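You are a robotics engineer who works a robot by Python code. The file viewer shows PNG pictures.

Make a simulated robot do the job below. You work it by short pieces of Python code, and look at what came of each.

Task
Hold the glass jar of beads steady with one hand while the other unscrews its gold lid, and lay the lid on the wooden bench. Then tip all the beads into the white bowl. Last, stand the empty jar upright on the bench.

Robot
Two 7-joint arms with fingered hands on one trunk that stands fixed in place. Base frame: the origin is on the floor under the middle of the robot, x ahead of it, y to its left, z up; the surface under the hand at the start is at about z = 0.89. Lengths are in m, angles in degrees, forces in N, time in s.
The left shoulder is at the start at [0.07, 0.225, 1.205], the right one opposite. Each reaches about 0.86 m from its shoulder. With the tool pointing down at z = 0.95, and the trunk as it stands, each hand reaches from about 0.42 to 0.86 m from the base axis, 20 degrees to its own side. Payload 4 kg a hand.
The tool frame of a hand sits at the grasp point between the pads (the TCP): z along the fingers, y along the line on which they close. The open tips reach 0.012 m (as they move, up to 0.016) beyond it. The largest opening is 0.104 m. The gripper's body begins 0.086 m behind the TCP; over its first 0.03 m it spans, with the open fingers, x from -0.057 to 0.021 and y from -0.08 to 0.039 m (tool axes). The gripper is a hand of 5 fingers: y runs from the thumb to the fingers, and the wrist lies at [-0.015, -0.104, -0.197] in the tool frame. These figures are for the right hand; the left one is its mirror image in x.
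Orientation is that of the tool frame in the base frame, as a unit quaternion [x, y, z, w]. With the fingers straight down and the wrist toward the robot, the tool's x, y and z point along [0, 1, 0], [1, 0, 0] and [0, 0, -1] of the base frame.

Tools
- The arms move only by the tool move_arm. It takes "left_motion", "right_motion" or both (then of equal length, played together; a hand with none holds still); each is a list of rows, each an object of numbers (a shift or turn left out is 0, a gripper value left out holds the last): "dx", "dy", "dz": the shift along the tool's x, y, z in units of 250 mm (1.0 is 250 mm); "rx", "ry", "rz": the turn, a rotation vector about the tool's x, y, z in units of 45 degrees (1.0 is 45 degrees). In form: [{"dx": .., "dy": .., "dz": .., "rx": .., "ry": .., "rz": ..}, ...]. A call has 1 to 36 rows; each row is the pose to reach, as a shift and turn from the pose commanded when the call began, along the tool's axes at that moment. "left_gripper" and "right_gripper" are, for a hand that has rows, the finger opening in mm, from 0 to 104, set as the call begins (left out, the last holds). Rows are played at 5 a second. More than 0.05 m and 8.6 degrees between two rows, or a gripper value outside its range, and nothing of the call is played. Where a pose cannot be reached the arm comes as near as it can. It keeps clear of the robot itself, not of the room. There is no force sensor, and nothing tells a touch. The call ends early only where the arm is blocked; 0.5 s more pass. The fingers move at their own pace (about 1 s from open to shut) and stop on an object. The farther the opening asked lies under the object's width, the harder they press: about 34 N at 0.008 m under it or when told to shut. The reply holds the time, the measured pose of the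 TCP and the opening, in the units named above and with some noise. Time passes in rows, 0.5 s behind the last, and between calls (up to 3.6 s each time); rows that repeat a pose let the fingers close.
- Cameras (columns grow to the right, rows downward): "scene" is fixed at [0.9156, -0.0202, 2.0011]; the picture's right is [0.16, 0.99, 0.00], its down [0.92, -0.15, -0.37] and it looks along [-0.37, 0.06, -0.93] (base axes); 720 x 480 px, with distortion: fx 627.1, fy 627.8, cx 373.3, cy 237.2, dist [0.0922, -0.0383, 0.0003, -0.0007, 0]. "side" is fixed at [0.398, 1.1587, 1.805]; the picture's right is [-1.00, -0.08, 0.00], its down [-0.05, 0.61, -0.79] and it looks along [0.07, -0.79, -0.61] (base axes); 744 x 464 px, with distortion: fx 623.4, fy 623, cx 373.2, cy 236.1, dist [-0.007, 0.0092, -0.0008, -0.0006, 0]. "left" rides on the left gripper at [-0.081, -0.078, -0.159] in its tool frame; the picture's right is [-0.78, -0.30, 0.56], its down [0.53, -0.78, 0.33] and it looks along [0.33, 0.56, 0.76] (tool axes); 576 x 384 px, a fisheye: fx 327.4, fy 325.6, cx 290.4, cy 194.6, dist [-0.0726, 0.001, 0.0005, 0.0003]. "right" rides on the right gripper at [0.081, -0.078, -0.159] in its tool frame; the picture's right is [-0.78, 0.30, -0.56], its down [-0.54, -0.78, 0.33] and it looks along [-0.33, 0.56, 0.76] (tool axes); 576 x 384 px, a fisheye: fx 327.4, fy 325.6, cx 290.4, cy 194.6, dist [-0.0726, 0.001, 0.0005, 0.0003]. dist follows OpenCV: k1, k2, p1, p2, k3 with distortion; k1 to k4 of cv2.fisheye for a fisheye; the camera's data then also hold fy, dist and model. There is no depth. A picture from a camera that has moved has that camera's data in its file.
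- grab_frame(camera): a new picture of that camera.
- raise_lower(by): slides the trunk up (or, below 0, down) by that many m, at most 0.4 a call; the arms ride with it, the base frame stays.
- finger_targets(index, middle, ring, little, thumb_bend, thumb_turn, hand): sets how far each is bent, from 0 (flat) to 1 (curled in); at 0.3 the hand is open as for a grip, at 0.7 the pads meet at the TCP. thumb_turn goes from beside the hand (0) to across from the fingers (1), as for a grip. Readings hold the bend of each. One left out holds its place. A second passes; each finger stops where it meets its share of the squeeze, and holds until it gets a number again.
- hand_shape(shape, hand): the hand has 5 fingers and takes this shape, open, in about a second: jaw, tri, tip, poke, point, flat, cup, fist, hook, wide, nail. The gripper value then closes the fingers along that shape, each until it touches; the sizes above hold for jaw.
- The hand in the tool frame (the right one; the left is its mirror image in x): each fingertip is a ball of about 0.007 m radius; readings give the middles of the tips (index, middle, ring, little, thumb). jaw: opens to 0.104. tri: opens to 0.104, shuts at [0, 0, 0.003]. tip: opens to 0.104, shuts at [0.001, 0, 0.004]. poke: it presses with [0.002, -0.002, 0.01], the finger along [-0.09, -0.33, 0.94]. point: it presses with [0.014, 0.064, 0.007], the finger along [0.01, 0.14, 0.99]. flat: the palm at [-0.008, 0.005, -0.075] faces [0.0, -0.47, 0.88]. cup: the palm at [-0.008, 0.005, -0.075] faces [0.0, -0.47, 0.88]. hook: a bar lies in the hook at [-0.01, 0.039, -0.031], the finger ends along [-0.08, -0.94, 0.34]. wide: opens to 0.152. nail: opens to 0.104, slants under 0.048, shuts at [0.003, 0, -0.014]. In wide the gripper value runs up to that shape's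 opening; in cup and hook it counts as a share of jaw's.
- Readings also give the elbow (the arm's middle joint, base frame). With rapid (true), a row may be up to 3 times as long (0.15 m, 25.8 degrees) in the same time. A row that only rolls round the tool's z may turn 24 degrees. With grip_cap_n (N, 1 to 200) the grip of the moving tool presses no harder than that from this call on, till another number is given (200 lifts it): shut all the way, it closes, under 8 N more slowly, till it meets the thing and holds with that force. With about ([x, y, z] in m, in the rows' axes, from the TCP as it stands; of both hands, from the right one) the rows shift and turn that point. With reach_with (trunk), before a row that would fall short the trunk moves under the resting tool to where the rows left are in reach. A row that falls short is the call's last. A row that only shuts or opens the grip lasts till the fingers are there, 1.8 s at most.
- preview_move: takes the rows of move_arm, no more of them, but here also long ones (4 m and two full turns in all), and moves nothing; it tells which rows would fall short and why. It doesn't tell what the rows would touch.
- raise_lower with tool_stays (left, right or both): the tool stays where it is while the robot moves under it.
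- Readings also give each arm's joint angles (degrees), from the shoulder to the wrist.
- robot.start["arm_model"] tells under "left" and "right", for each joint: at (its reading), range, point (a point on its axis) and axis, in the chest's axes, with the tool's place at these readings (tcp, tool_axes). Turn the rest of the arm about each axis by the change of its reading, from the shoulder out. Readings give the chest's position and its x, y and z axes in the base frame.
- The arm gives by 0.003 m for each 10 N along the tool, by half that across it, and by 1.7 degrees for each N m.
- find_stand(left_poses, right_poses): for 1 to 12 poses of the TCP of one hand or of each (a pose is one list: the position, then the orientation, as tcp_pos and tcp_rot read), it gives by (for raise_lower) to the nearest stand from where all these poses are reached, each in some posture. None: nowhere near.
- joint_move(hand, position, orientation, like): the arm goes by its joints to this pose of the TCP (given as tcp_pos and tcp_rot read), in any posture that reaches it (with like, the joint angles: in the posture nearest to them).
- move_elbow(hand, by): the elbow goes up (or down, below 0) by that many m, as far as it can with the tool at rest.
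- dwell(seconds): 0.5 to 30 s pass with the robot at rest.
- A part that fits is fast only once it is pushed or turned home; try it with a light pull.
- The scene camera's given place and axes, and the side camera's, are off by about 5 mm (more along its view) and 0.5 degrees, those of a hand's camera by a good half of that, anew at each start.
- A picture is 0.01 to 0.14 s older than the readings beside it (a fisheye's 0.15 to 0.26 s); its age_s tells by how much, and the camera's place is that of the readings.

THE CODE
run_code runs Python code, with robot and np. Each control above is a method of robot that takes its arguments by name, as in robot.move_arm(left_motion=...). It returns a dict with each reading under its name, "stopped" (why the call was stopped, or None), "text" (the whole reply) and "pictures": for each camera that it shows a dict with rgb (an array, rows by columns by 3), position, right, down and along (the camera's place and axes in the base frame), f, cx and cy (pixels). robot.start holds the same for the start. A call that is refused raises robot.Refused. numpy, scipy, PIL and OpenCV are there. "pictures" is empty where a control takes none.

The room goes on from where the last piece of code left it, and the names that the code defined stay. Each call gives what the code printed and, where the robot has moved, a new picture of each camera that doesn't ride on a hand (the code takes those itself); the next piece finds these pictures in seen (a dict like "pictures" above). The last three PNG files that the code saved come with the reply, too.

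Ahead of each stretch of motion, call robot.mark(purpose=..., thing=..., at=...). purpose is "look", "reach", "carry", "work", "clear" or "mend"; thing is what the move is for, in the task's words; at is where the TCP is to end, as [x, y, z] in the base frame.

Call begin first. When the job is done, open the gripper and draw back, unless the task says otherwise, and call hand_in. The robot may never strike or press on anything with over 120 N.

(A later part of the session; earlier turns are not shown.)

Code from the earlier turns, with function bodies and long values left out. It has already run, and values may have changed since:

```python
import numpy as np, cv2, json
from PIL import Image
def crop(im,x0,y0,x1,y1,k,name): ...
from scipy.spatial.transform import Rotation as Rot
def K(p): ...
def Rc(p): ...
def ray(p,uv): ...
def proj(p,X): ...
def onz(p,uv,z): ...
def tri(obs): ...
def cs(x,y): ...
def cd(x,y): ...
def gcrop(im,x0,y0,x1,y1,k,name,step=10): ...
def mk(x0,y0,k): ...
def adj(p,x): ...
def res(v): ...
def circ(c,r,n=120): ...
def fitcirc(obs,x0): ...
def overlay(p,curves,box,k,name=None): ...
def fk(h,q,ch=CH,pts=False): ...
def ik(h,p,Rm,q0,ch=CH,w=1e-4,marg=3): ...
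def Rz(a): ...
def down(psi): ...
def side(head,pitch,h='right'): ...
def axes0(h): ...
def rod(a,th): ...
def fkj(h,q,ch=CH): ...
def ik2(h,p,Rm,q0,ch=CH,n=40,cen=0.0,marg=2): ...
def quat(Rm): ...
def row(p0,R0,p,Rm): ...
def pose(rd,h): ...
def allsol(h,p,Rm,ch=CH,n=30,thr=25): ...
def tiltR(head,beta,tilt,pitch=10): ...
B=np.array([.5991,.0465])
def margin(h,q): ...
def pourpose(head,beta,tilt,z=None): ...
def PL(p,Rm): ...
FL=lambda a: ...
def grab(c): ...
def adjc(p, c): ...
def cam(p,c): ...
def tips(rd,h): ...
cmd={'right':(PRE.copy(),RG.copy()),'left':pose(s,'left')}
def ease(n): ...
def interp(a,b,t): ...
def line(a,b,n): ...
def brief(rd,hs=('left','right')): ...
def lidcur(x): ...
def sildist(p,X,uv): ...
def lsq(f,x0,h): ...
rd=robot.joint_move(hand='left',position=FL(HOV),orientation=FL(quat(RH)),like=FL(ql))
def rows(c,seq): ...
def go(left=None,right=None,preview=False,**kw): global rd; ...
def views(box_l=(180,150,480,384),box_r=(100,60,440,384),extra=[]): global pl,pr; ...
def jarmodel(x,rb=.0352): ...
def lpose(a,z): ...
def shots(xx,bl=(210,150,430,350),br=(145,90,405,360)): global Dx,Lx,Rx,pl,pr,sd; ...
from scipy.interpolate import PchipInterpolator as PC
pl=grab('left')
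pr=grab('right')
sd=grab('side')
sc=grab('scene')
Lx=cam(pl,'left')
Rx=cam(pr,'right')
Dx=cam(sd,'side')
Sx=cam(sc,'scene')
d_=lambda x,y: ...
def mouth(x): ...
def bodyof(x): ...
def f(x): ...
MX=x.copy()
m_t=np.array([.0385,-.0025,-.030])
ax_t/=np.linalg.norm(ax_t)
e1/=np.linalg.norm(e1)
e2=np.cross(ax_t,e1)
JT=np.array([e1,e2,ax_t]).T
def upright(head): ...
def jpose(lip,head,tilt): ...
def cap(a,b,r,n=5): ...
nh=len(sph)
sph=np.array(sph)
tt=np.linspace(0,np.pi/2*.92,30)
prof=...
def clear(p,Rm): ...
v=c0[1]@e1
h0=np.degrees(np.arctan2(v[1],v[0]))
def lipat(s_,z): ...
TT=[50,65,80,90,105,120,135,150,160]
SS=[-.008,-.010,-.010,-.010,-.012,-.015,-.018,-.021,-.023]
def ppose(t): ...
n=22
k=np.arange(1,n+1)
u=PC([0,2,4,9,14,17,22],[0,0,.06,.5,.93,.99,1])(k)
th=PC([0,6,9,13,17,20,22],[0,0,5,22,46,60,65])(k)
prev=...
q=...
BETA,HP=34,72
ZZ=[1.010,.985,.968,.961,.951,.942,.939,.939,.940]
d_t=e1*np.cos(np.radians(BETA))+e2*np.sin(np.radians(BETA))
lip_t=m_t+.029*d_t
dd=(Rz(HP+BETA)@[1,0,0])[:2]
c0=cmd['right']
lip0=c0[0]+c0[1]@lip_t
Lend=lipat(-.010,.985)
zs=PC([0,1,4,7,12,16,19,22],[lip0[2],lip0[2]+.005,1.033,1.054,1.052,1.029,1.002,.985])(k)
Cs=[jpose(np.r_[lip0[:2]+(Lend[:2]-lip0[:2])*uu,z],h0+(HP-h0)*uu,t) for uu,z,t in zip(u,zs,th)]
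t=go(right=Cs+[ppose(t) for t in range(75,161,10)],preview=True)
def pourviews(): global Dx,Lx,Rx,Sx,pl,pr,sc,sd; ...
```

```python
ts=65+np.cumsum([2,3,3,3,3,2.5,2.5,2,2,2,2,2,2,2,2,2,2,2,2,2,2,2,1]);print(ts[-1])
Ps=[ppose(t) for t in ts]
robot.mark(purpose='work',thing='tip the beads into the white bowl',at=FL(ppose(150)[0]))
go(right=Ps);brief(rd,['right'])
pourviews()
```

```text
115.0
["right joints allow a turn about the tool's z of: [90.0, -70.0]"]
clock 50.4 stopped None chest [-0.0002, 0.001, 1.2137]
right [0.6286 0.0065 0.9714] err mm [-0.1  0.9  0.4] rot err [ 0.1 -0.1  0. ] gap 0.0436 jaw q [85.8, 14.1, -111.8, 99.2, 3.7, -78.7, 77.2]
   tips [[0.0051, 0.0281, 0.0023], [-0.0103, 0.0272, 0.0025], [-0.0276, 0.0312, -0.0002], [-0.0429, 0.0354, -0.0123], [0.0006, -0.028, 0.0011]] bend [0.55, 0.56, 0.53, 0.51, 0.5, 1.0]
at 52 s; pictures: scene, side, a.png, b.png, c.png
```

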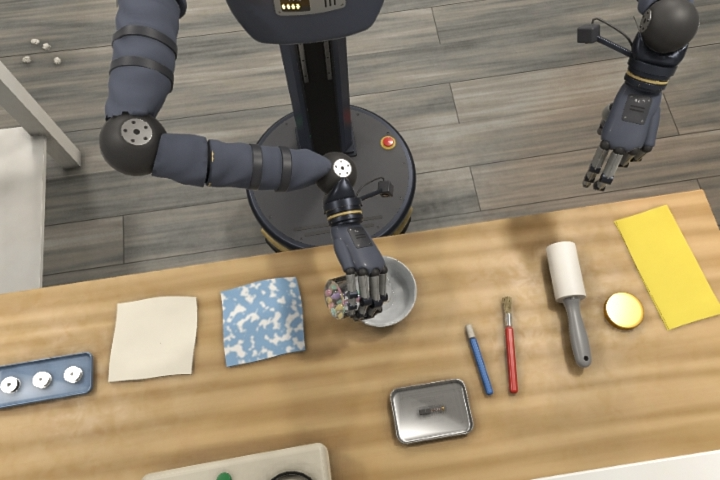

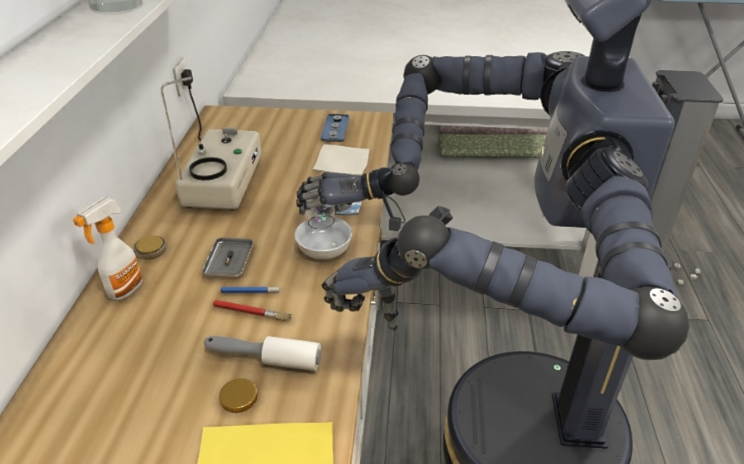

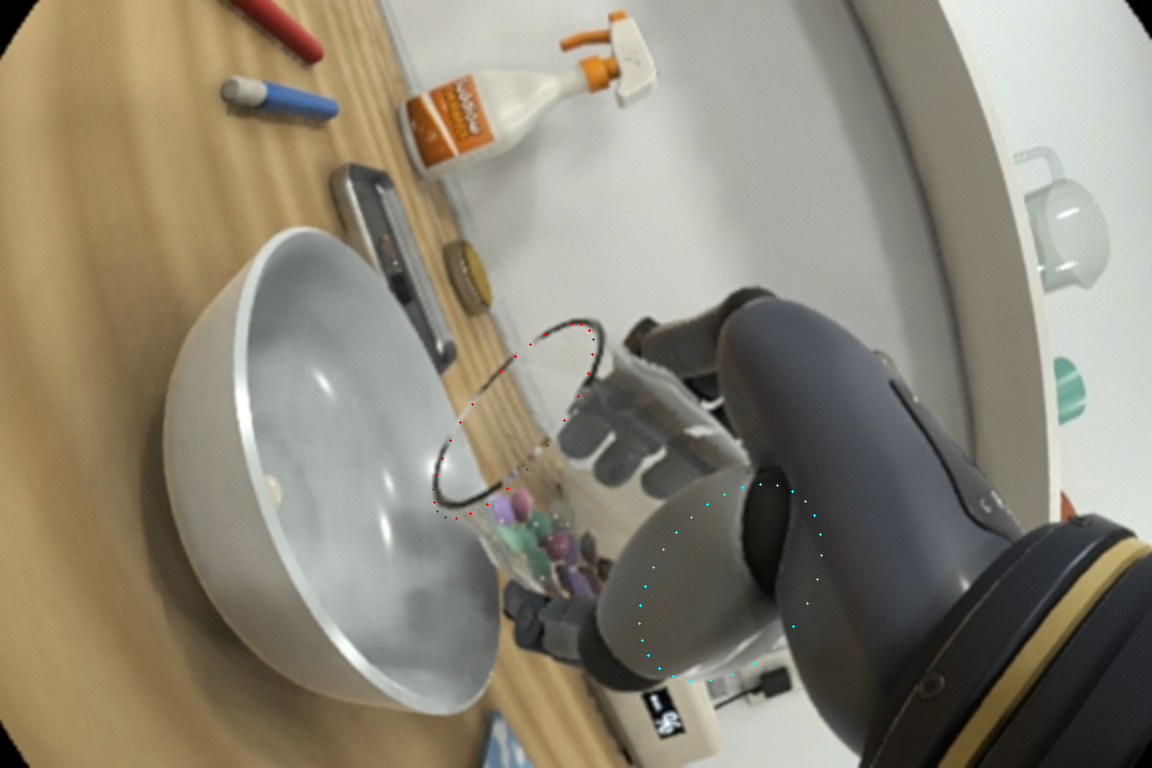

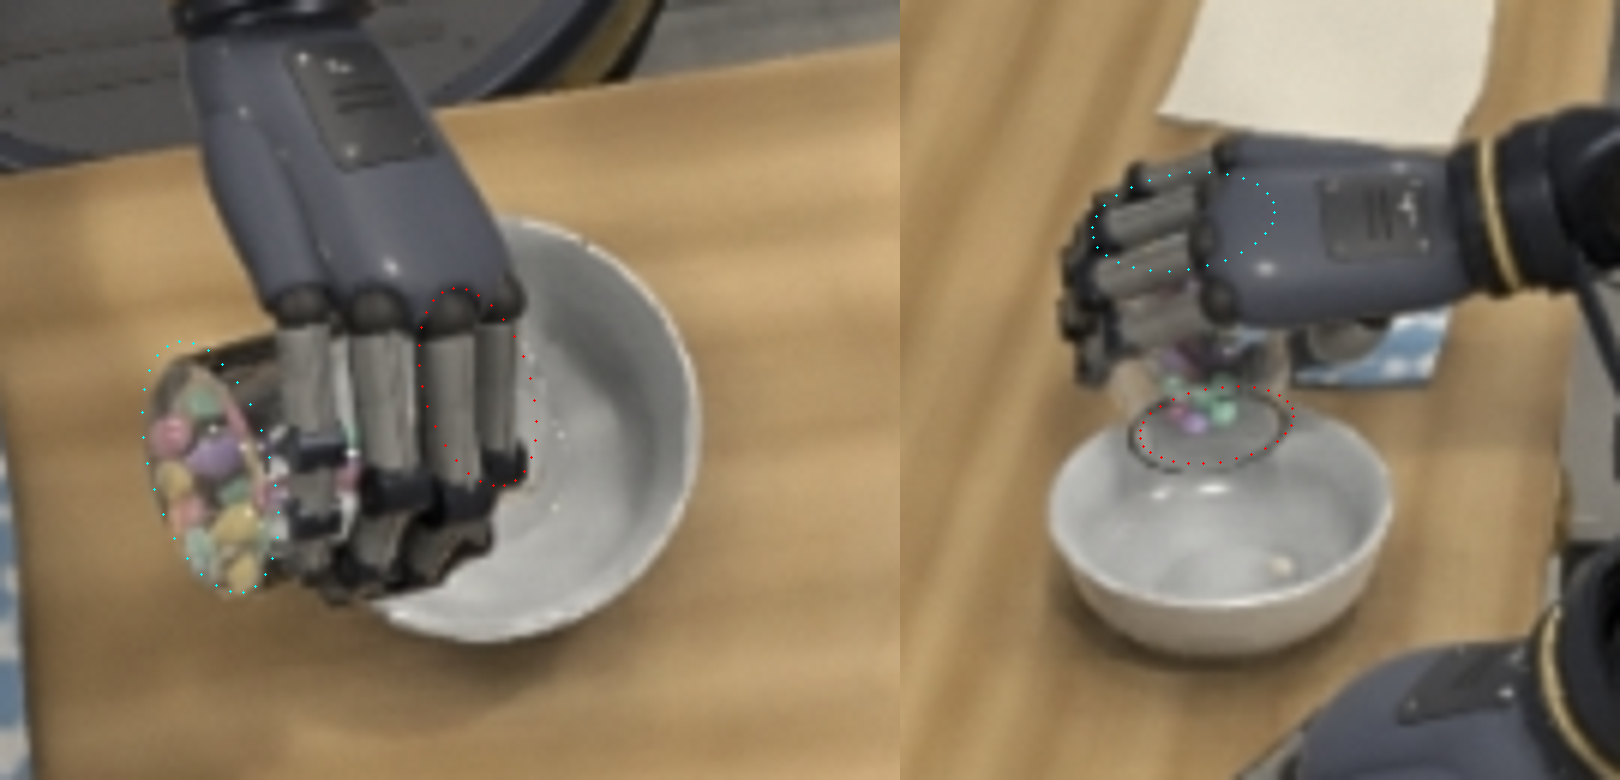

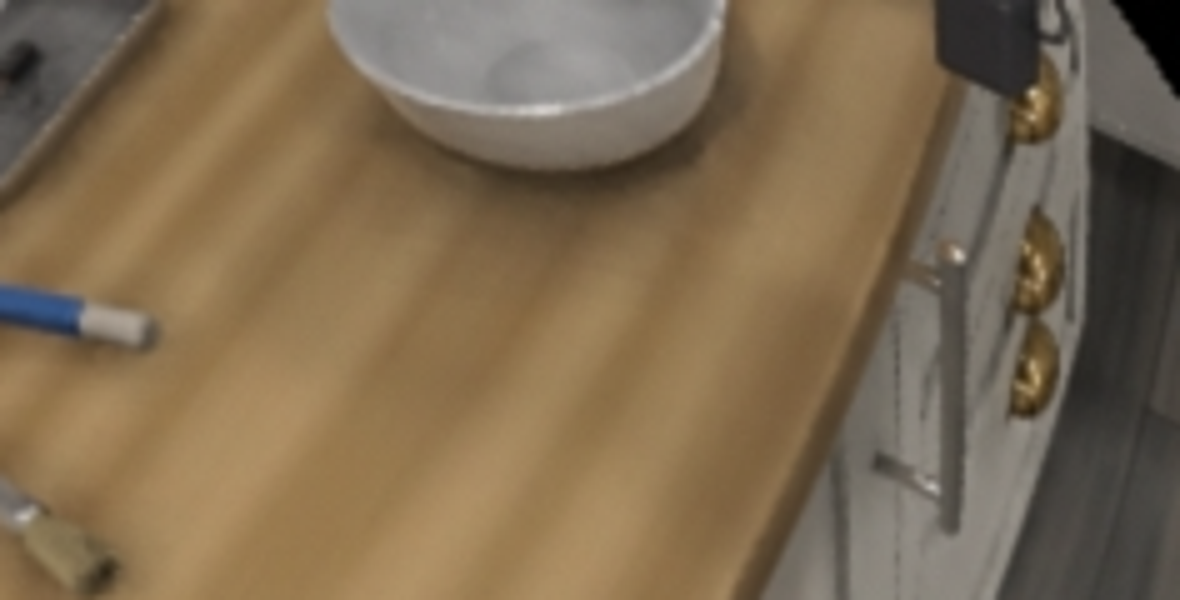

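```python
ts=115+np.cumsum([1,1.25,1.25,1.25,1.25,1.25,1.25,1.25,1.25,1.25,1.25,1.25,1.25,1.5,1.5,1.5,1.5,2,2,2,2,2,2,1]);print(ts[-1]);TCUR=ts[-1]
Ps=[ppose(t) for t in ts]
print(go(right=Ps,preview=True).split('\n')[0])
go(right=Ps);brief(rd,['right'])
pourviews()
```

```text
150.0
every row is in reach
["right joints allow a turn about the tool's z of: [80.0, -120.0]"]
clock 56.8 stopped None chest [-0.0003, 0.0009, 1.2142]
right [0.6258 0.0212 0.9802] err mm [1.1 1.8 0.1] rot err [-0.2  0.  -0.1] gap 0.0436 jaw q [84.3, 2.0, -117.2, 90.6, 0.1, -91.2, 50.3]
   tips [[0.0051, 0.0281, 0.0023], [-0.0103, 0.0272, 0.0025], [-0.0276, 0.0312, -0.0002], [-0.0429, 0.0354, -0.0123], [0.0006, -0.028, 0.0011]] bend [0.55, 0.56, 0.53, 0.51, 0.5, 1.0]
at 57 s; pictures: scene, side, a.png, b.png, c.png
```

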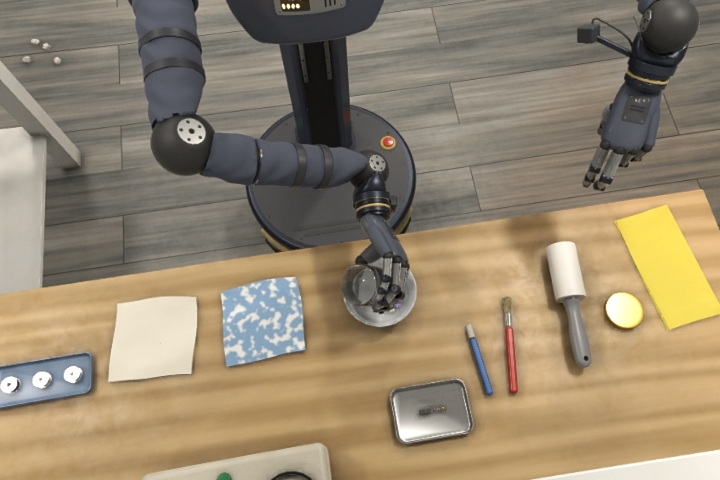

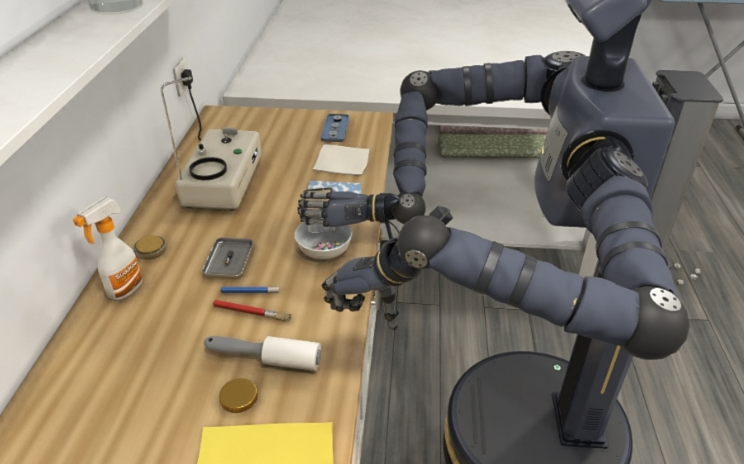

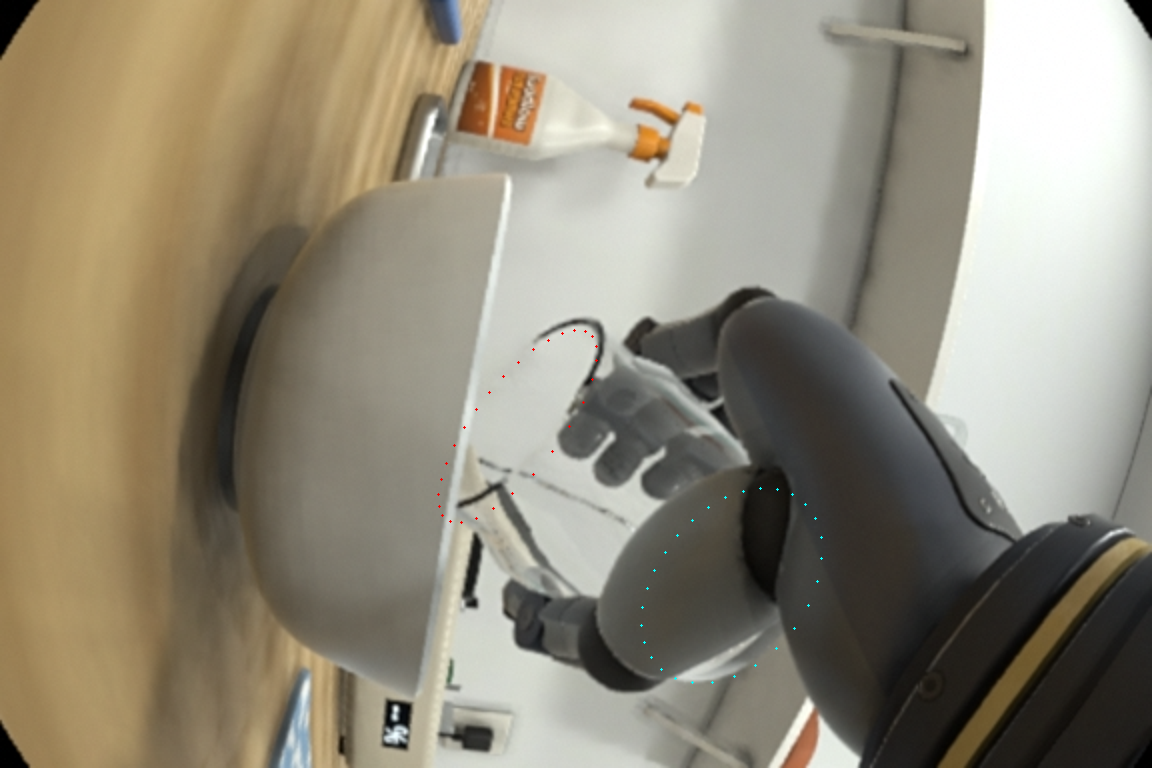

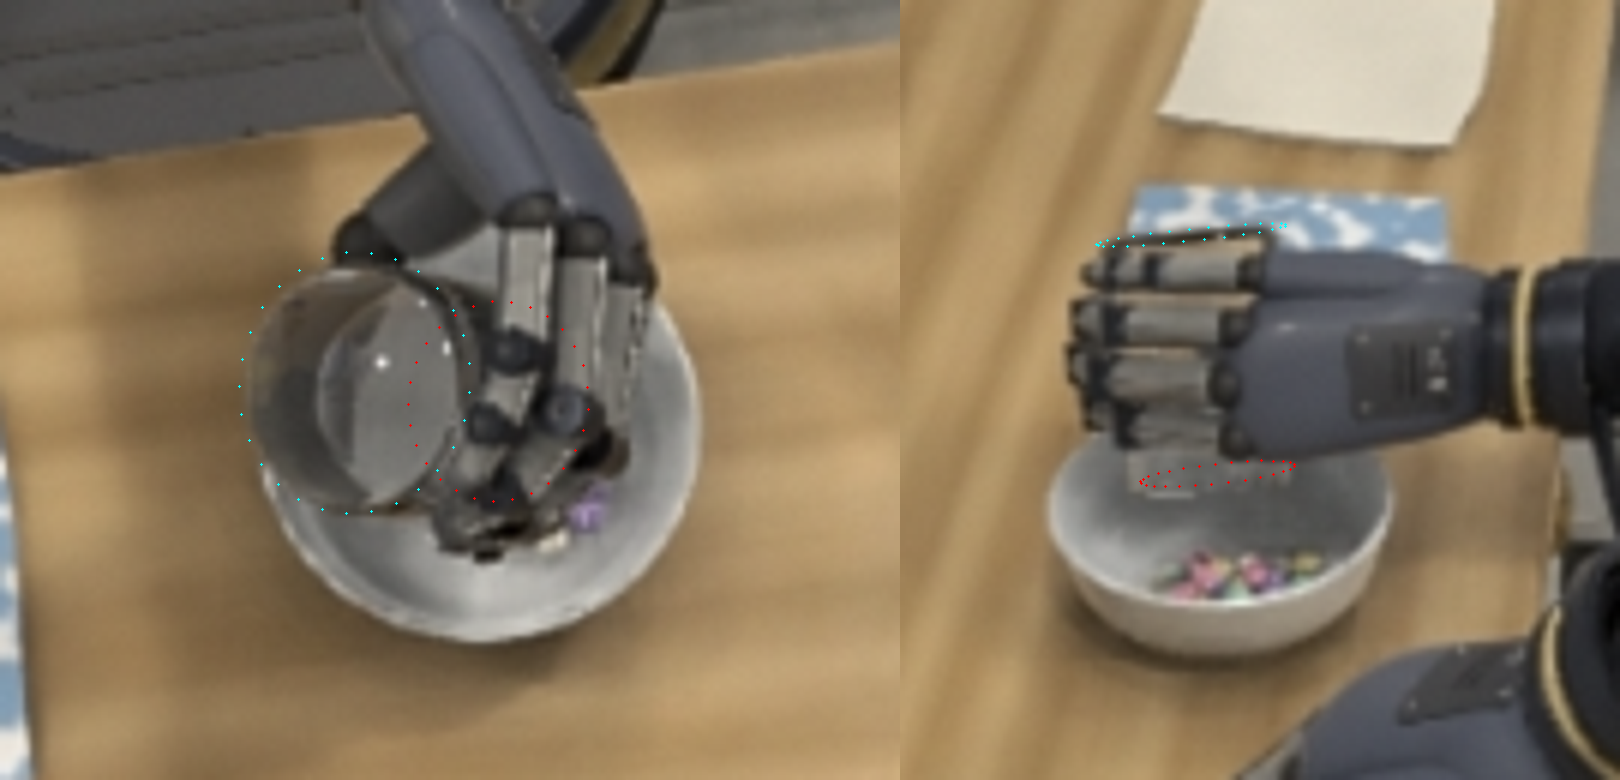

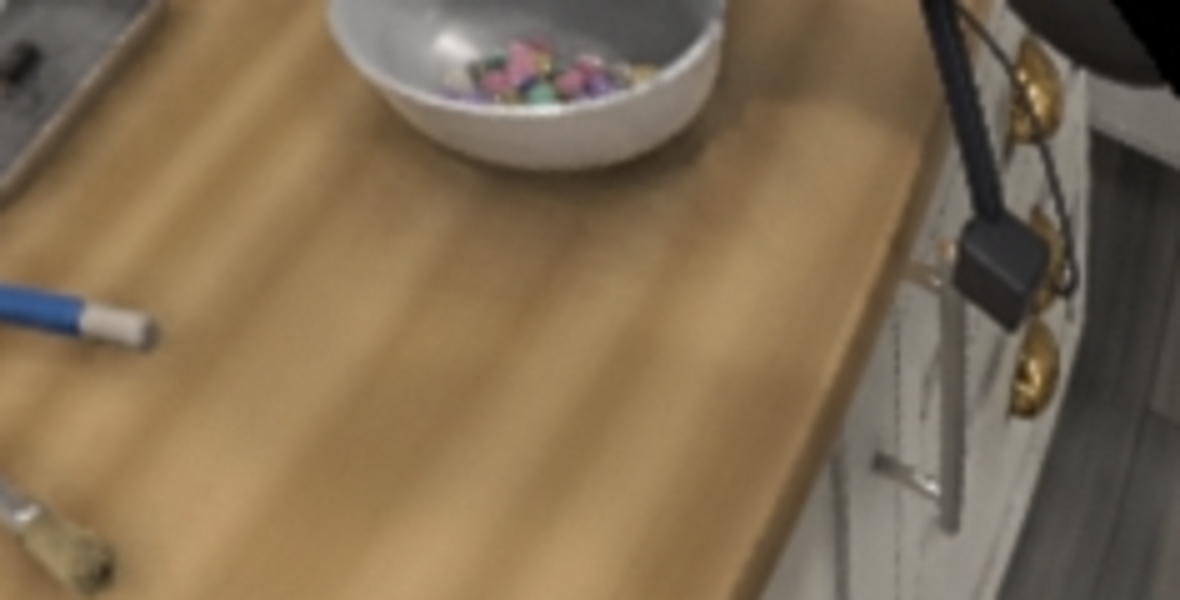

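```python
c0=cmd['right'];lipA=c0[0]+c0[1]@lip_t
HF=78;JF=np.array([.573,.257]);Rf=upright(HF)
pf=np.array([*JF,.89+.096+.010])-Rf@m_t;lipB=pf+Rf@lip_t
th=150-np.cumsum([2,4,6,7.5,8,8,8,8,8,8,8,8,8,8,8,8,8,7.5,7,6,4,2,0,0,0,0,0,0]);n=len(th);k=np.arange(1,n+1);print(th[-1],n)
u=PC([0,6,10,15,20,24,26,n],[0,0,.06,.35,.77,.98,1,1])(k)
zs=PC([0,2,6,11,16,20,24,n],[lipA[2],lipA[2]+.007,.985,1.035,1.055,1.05,1.022,lipB[2]])(k)
Bs=[jpose(np.r_[lipA[:2]+(lipB[:2]-lipA[:2])*uu,z],HP+(HF-HP)*uu,t) for uu,z,t in zip(u,zs,th)]
prev=c0
for x_ in Bs:
    print(x_[0],np.round(np.array(clear(*x_))*1e3),round(np.linalg.norm(x_[0]-prev[0]),3),round(np.degrees(Rot.from_matrix(x_[1]@prev[1].T).magnitude()),1));prev=x_
t=go(right=Bs+[(pf-[0,0,.012],Rf)],preview=True);print(t)
mn=np.min([clear(*x_) for x_ in Bs],axis=0)
if t.startswith('every') and mn[:2].min()>.012:
    robot.mark(purpose='carry',thing='empty jar back to the bench',at=FL(pf-[0,0,.01]))
    go(right=Bs);brief(rd,['right'])
    pl=grab('left');pr=grab('right');sd=grab('side');sc=grab('scene')
    Lx=cam(pl,'left');Rx=cam(pr,'right');Dx=cam(sd,'side');Sx=cam(sc,'scene')
    gcrop(Lx['rgb'],330,20,480,170,7,'a.png',10);gcrop(Rx['rgb'],185,130,405,360,5,'b.png',10)
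    a=overlay(Sx,[],(450,215,535,298),10);b=overlay(Dx,[],(288,255,358,338),10);Image.fromarray(np.hstack([a,b])).save('c.png')
```

```text
0.0 28
[0.6251 0.018  0.9823] [29. 34. 44. 51.] 0.003 2.0
[0.6259 0.0153 0.9856] [31. 35. 53. 55.] 0.004 4.0
[0.627  0.0114 0.9907] [34. 38. 68. 62.] 0.006 6.0
[0.6283 0.0069 0.9977] [38. 43. 86. 72.] 0.008 7.5
[0.6296 0.0025 1.0051] [43. 50. 91. 83.] 0.009 8.0
[ 0.6307 -0.0014  1.0114] [48. 56. 95. 94.] 0.007 8.0
[ 0.6314 -0.0033  1.0171] [ 51.  62.  99. 105.] 0.006 8.0
[ 0.6316 -0.0023  1.0231] [ 56.  70. 103. 115.] 0.006 8.0
[0.6314 0.0009 1.0284] [ 61.  75. 108. 122.] 0.006 8.0
[0.6308 0.0057 1.0323] [ 65.  76. 111. 120.] 0.006 8.0
[0.6295 0.0144 1.0336] [ 70.  70. 113. 115.] 0.009 8.0
[0.6273 0.0285 1.0334] [ 78.  61. 113. 109.] 0.014 8.0
[0.6244 0.0465 1.033 ] [ 80.  59. 114. 104.] 0.018 8.0
[0.621  0.0669 1.032 ] [ 72.  61. 115.  98.] 0.021 8.0
[0.6173 0.088  1.0299] [ 64.  58. 111.  92.] 0.022 8.0
[0.6131 0.1116 1.0264] [ 54.  43. 101.  85.] 0.024 8.0
[0.6081 0.1389 1.0218] [46. 32. 91. 78.] 0.028 8.0
[0.6028 0.1672 1.0175] [49. 37. 82. 72.] 0.029 7.5
[0.5976 0.1942 1.0133] [45. 38. 74. 68.] 0.028 7.0
[0.5931 0.2173 1.0096] [34. 51. 68. 64.] 0.024 6.0
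[0.5893 0.237  1.0044] [31. 68. 61. 60.] 0.021 4.0
[0.5861 0.2548 0.9967] [38. 85. 53. 52.] 0.02 2.0
[0.5839 0.2681 0.9881] [46. 98. 44. 44.] 0.016 0.3
[0.5827 0.2758 0.9804] [ 51. 106.  36.  36.] 0.011 0.2
[0.5821 0.2794 0.9737] [ 50. 109.  30.  29.] 0.008 0.1
[0.5818 0.281  0.9671] [ 49. 111.  23.  23.] 0.007 0.0
[0.5818 0.281  0.9607] [ 47. 111.  17.  16.] 0.006 0.0
[0.5818 0.281  0.9544] [ 45. 111.  10.  10.] 0.006 0.0
every row is in reach
right fingertips at the last pose, as now bent (base frame): [[0.61, 0.279, 0.948], [0.608, 0.277, 0.933], [0.611, 0.272, 0.916], [0.614, 0.257, 0.902], [0.555, 0.288, 0.942]]
["right joints allow a turn about the tool's z of: [120.0, 0.0]"]
clock 62.9 stopped None chest [-0.0004, 0.001, 1.2133]
right [0.5811 0.2813 0.9527] err mm [-0.7  0.3 -1.7] rot err [ 0.1 -0.   0.3] gap 0.0437 jaw q [41.3, -7.4, -68.3, 66.0, -43.4, -22.8, 164.1]
   tips [[0.0051, 0.0281, 0.0023], [-0.0103, 0.0272, 0.0025], [-0.0276, 0.0312, -0.0002], [-0.0429, 0.0354, -0.0123], [0.0006, -0.028, 0.0011]] bend [0.55, 0.56, 0.53, 0.51, 0.5, 1.0]
at 63 s; pictures: scene, side, a.png, b.png, c.png
```

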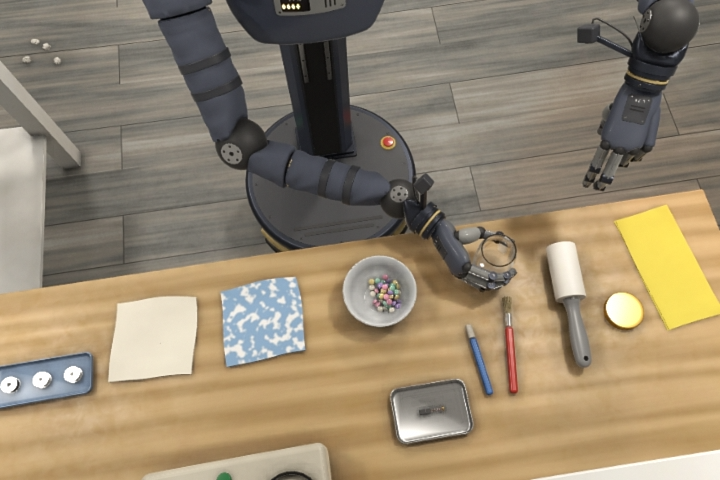

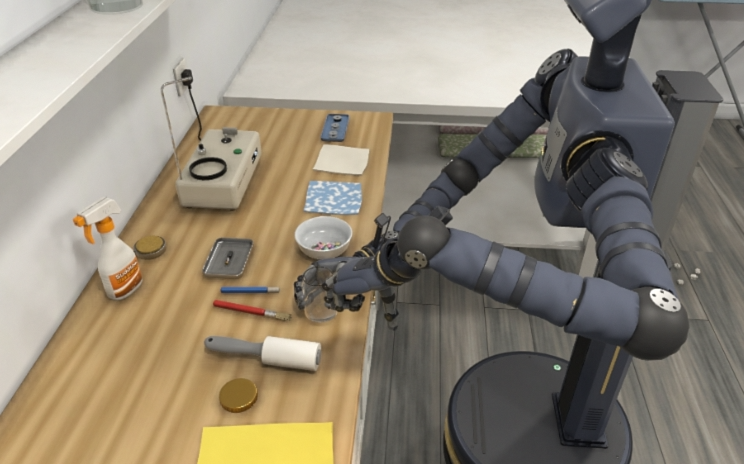

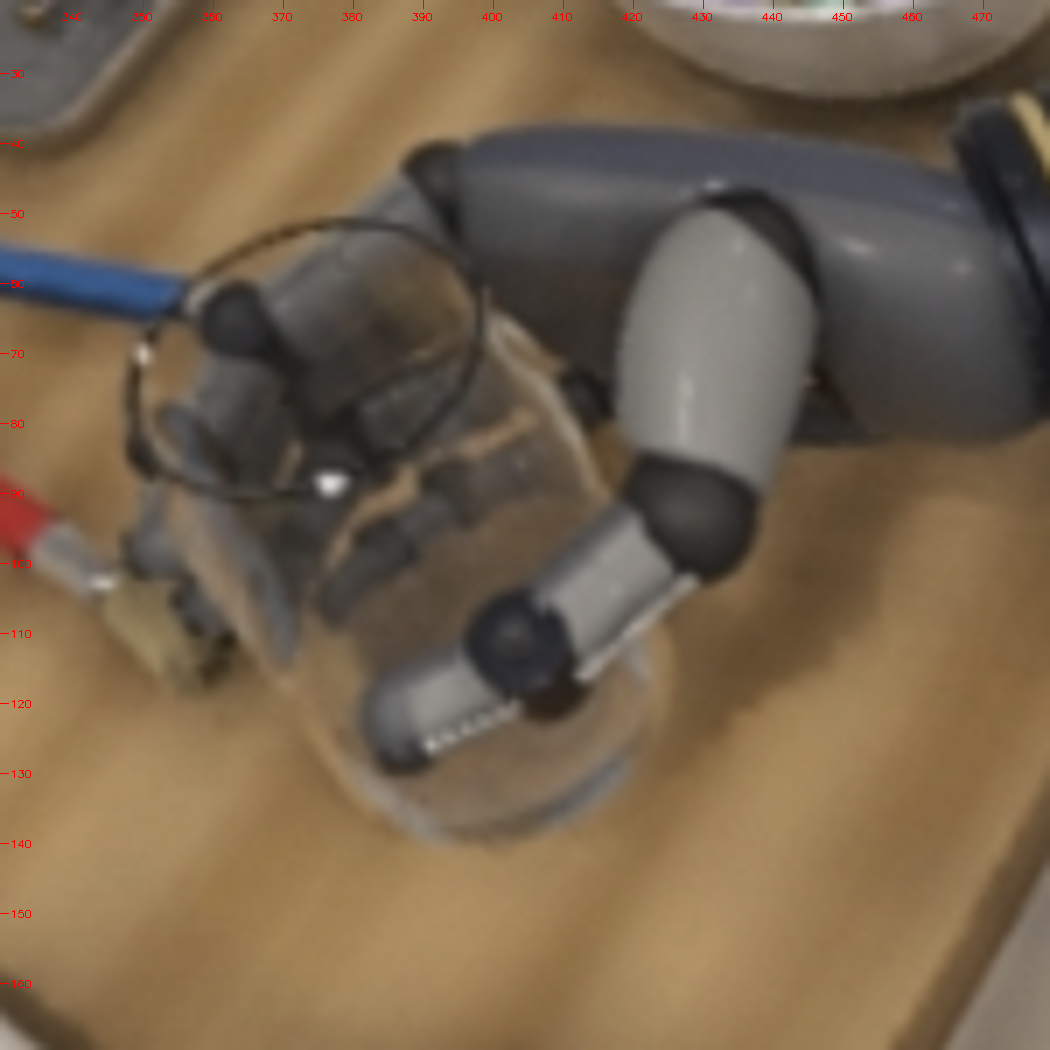

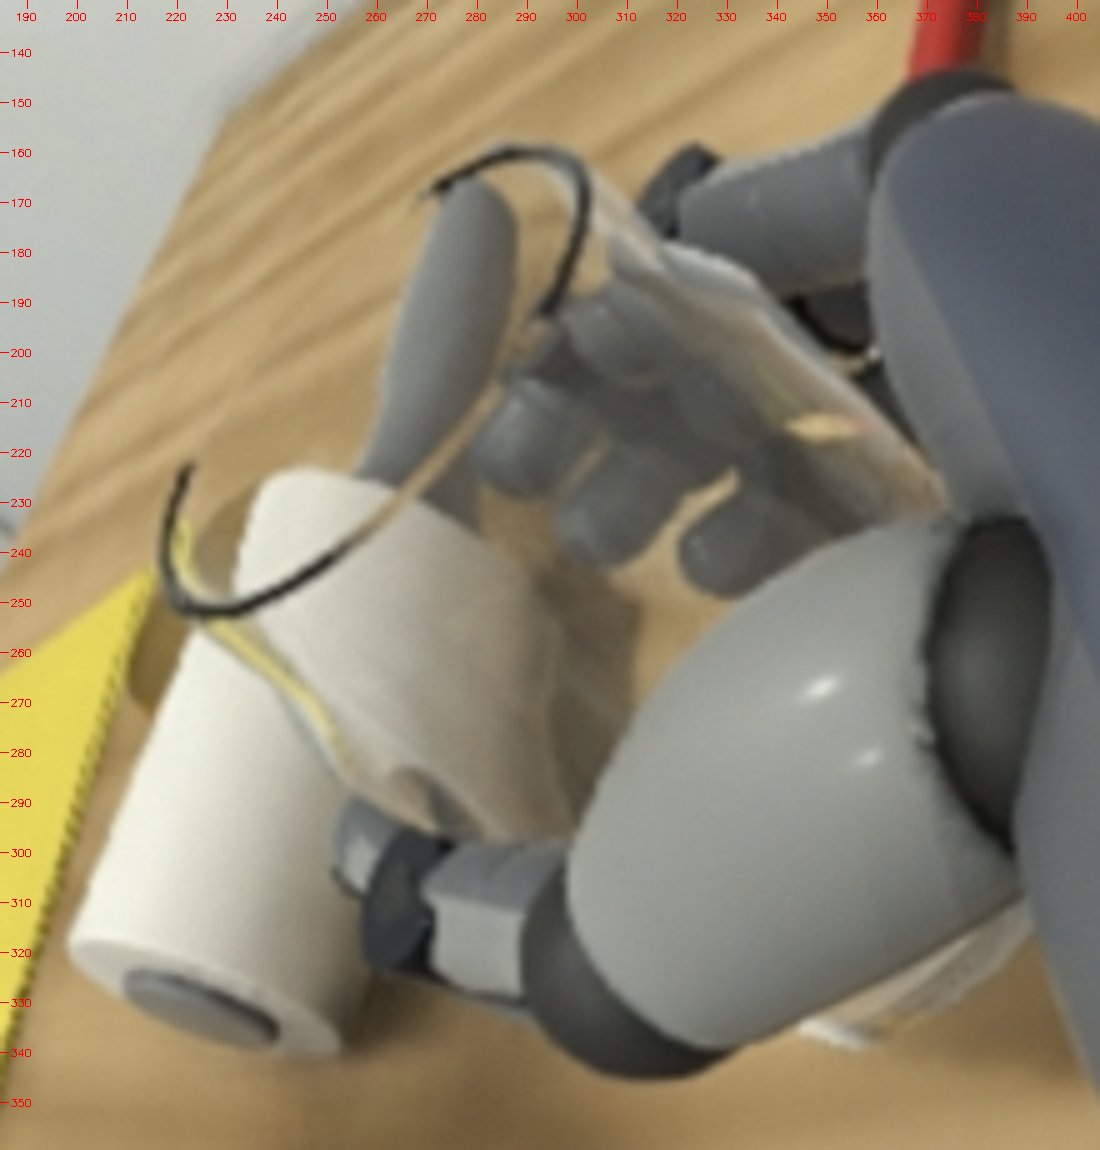

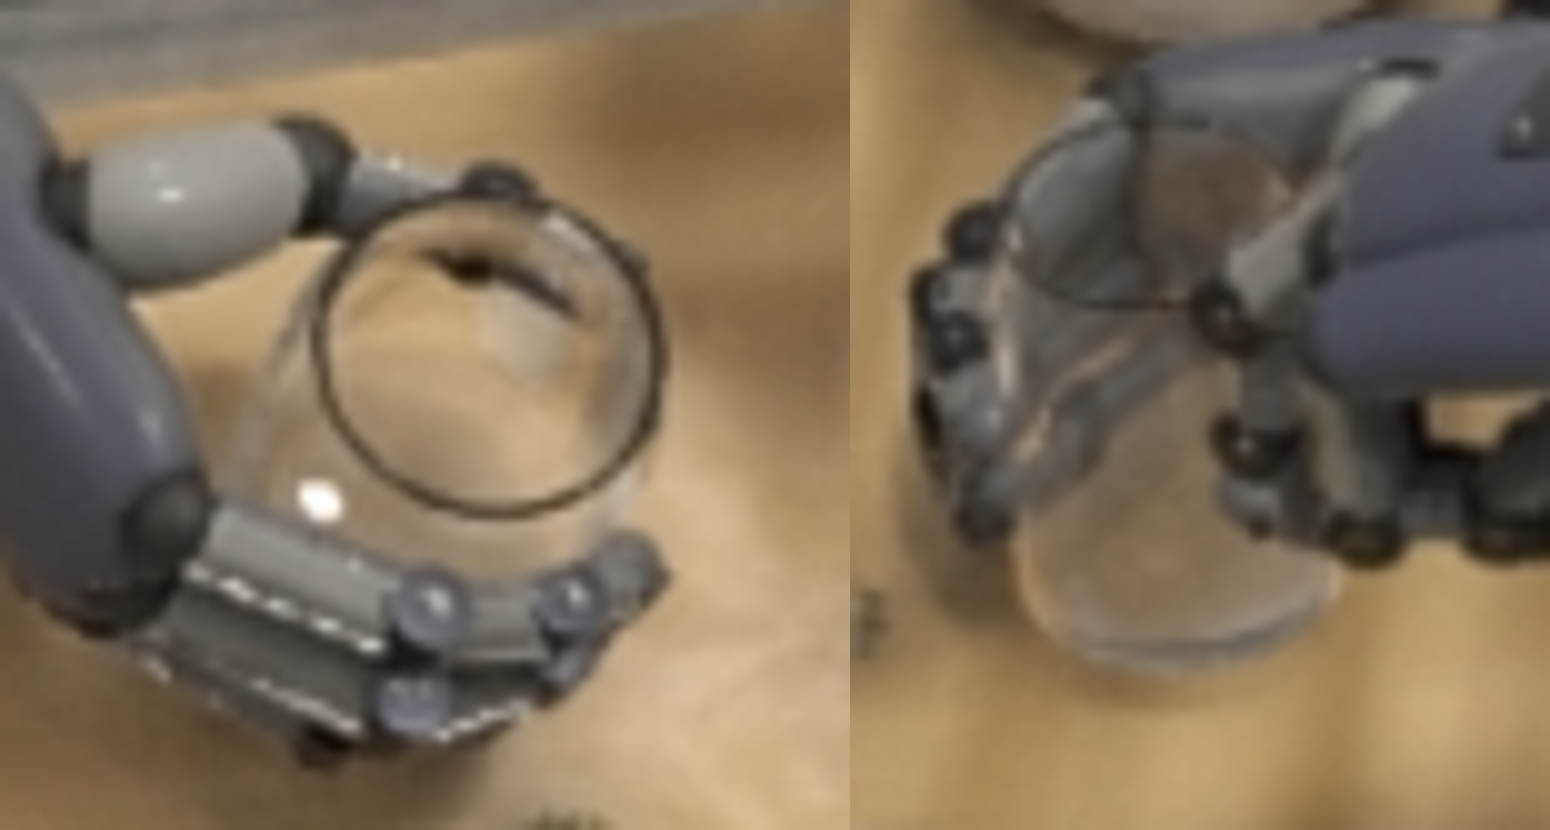

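```python
a_=mk(330,20,7);b_=mk(185,130,5);c_=mk(450,215,10);d_=lambda x,y:mk(288,255,10)(x-850,y)
mo=[(Lx,[a_(132,400),a_(345,222),a_(482,320),a_(260,495),a_(210,270),a_(430,420)],1),(Rx,[b_(525,153),b_(582,200),b_(550,305),b_(440,185),b_(166,550),b_(215,612),b_(340,550),b_(186,475)],.5),(Sx,[c_(480,197),c_(657,360),c_(500,514),c_(319,340)],1),(Dx,[d_(1150,118),d_(1012,220),d_(1140,305)],1)]
bo=[(Lx,[a_(490,845),a_(672,680),a_(350,795),a_(620,790)],1),(Rx,[b_(850,1048),b_(960,1003),b_(1025,932)],.5),(Dx,[d_(1180,676),d_(1015,560),d_(1065,645),d_(1310,630)],1)]
def f(x): return np.concatenate([w*sildist(p,mouth(x),uv) for p,uv,w in mo]+[w*sildist(p,np.vstack(bodyof(x)),uv) for p,uv,w in bo])
x,r_=lsq(f,[.574,.26,.995,0,0,.028],[3e-4]*3+[.01]*2+[3e-4]);print(x,np.degrees(x[3:5]),np.round(r_,1))
ax=Rot.from_rotvec([x[3],x[4],0]).apply([0,0,1]);print('base',x[:3]-ax*.096,'| when standing before:',MX)
```

```text
[0.5777 0.256  0.9949 0.0306 0.0284 0.0287] [1.7526 1.6298] [-0.4  0.3  0.2  0.  -0.1  0.6  0.3 -0.5 -0.4  0.1 -0.4 -0.6 -0.1 -0.3  0.5 -0.  -0.3  0.2  0.5  1.3 -0.4  0.8  0.8  0.6  0.4 -0.6 -0.3  1.  -0.   0.8  0.4
 -0.3]
base [0.575 0.259 0.899] | when standing before: [ 0.5714  0.2585  0.984  -0.0237 -0.0079  0.0288]
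at 63 s; pictures: none, as the robot has not moved
```

```python
c0=cmd['right'];bs=x[:3]-ax*.096;Q=Rot.from_rotvec(-.7*np.array([x[3],x[4],0])).as_matrix()
tgt=(bs+Q@(c0[0]-bs)-[0,0,.0108],Q@c0[1])
go(right=line(c0,tgt,4));brief(rd,['right'])
robot.mark(purpose='clear',thing='empty jar',at=[.545,.15,1.07])
go(right=[tgt]*3,right_gripper=104);brief(rd,['right'])
pl=grab('left');pr=grab('right');sd=grab('side');sc=grab('scene')
Lx=cam(pl,'left');Rx=cam(pr,'right');Dx=cam(sd,'side');Sx=cam(sc,'scene')
xx=np.array([.5755,.2585,.985,0,0,.0288]);cur=[(mouth(xx)[::4],(255,0,0)),(bodyof(xx)[1][::4],(0,255,255)),(tips(rd,'right'),(0,255,0))]
overlay(Lx,cur,(310,10,500,180),5,'a.png');overlay(Rx,cur,(165,110,425,384),4,'b.png')
a=overlay(Sx,cur,(440,205,535,305),8);b=overlay(Dx,cur,(278,245,368,345),8);Image.fromarray(np.hstack([a,b])).save('c.png')
```

```text
["right joints allow a turn about the tool's z of: [120.0, 0.0]"]
clock 64.2 stopped None chest [-0.0002, 0.0011, 1.2135]
right [0.5813 0.2831 0.9425] err mm [ 0.6  0.9 -0.7] rot err [-0.1  0.   0. ] gap 0.0437 jaw q [43.9, -7.0, -73.6, 64.2, -47.2, -24.8, 171.7]
   tips [[0.0051, 0.0281, 0.0023], [-0.0103, 0.0272, 0.0025], [-0.0276, 0.0312, -0.0002], [-0.0429, 0.0354, -0.0123], [0.0006, -0.028, 0.0011]] bend [0.55, 0.56, 0.53, 0.51, 0.5, 1.0]
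["right joints allow a turn about the tool's z of: [120.0, 0.0]"]
clock 65.9 stopped None chest [-0.0004, 0.001, 1.2135]
right [0.5814 0.2834 0.9423] err mm [ 0.7  1.2 -0.9] rot err [-0.1  0.   0. ] gap 0.0988 jaw q [43.9, -7.1, -73.5, 64.0, -47.3, -24.7, 171.7]
   tips [[0.0056, 0.0584, 0.0031], [-0.0108, 0.0585, 0.0036], [-0.0274, 0.0596, -0.0003], [-0.0445, 0.057, -0.0191], [0.0001, -0.0598, 0.0023]] bend [0.3, 0.31, 0.3, 0.3, 0.33, 0.97]
at 66 s; pictures: scene, side, a.png, b.png, c.png
```

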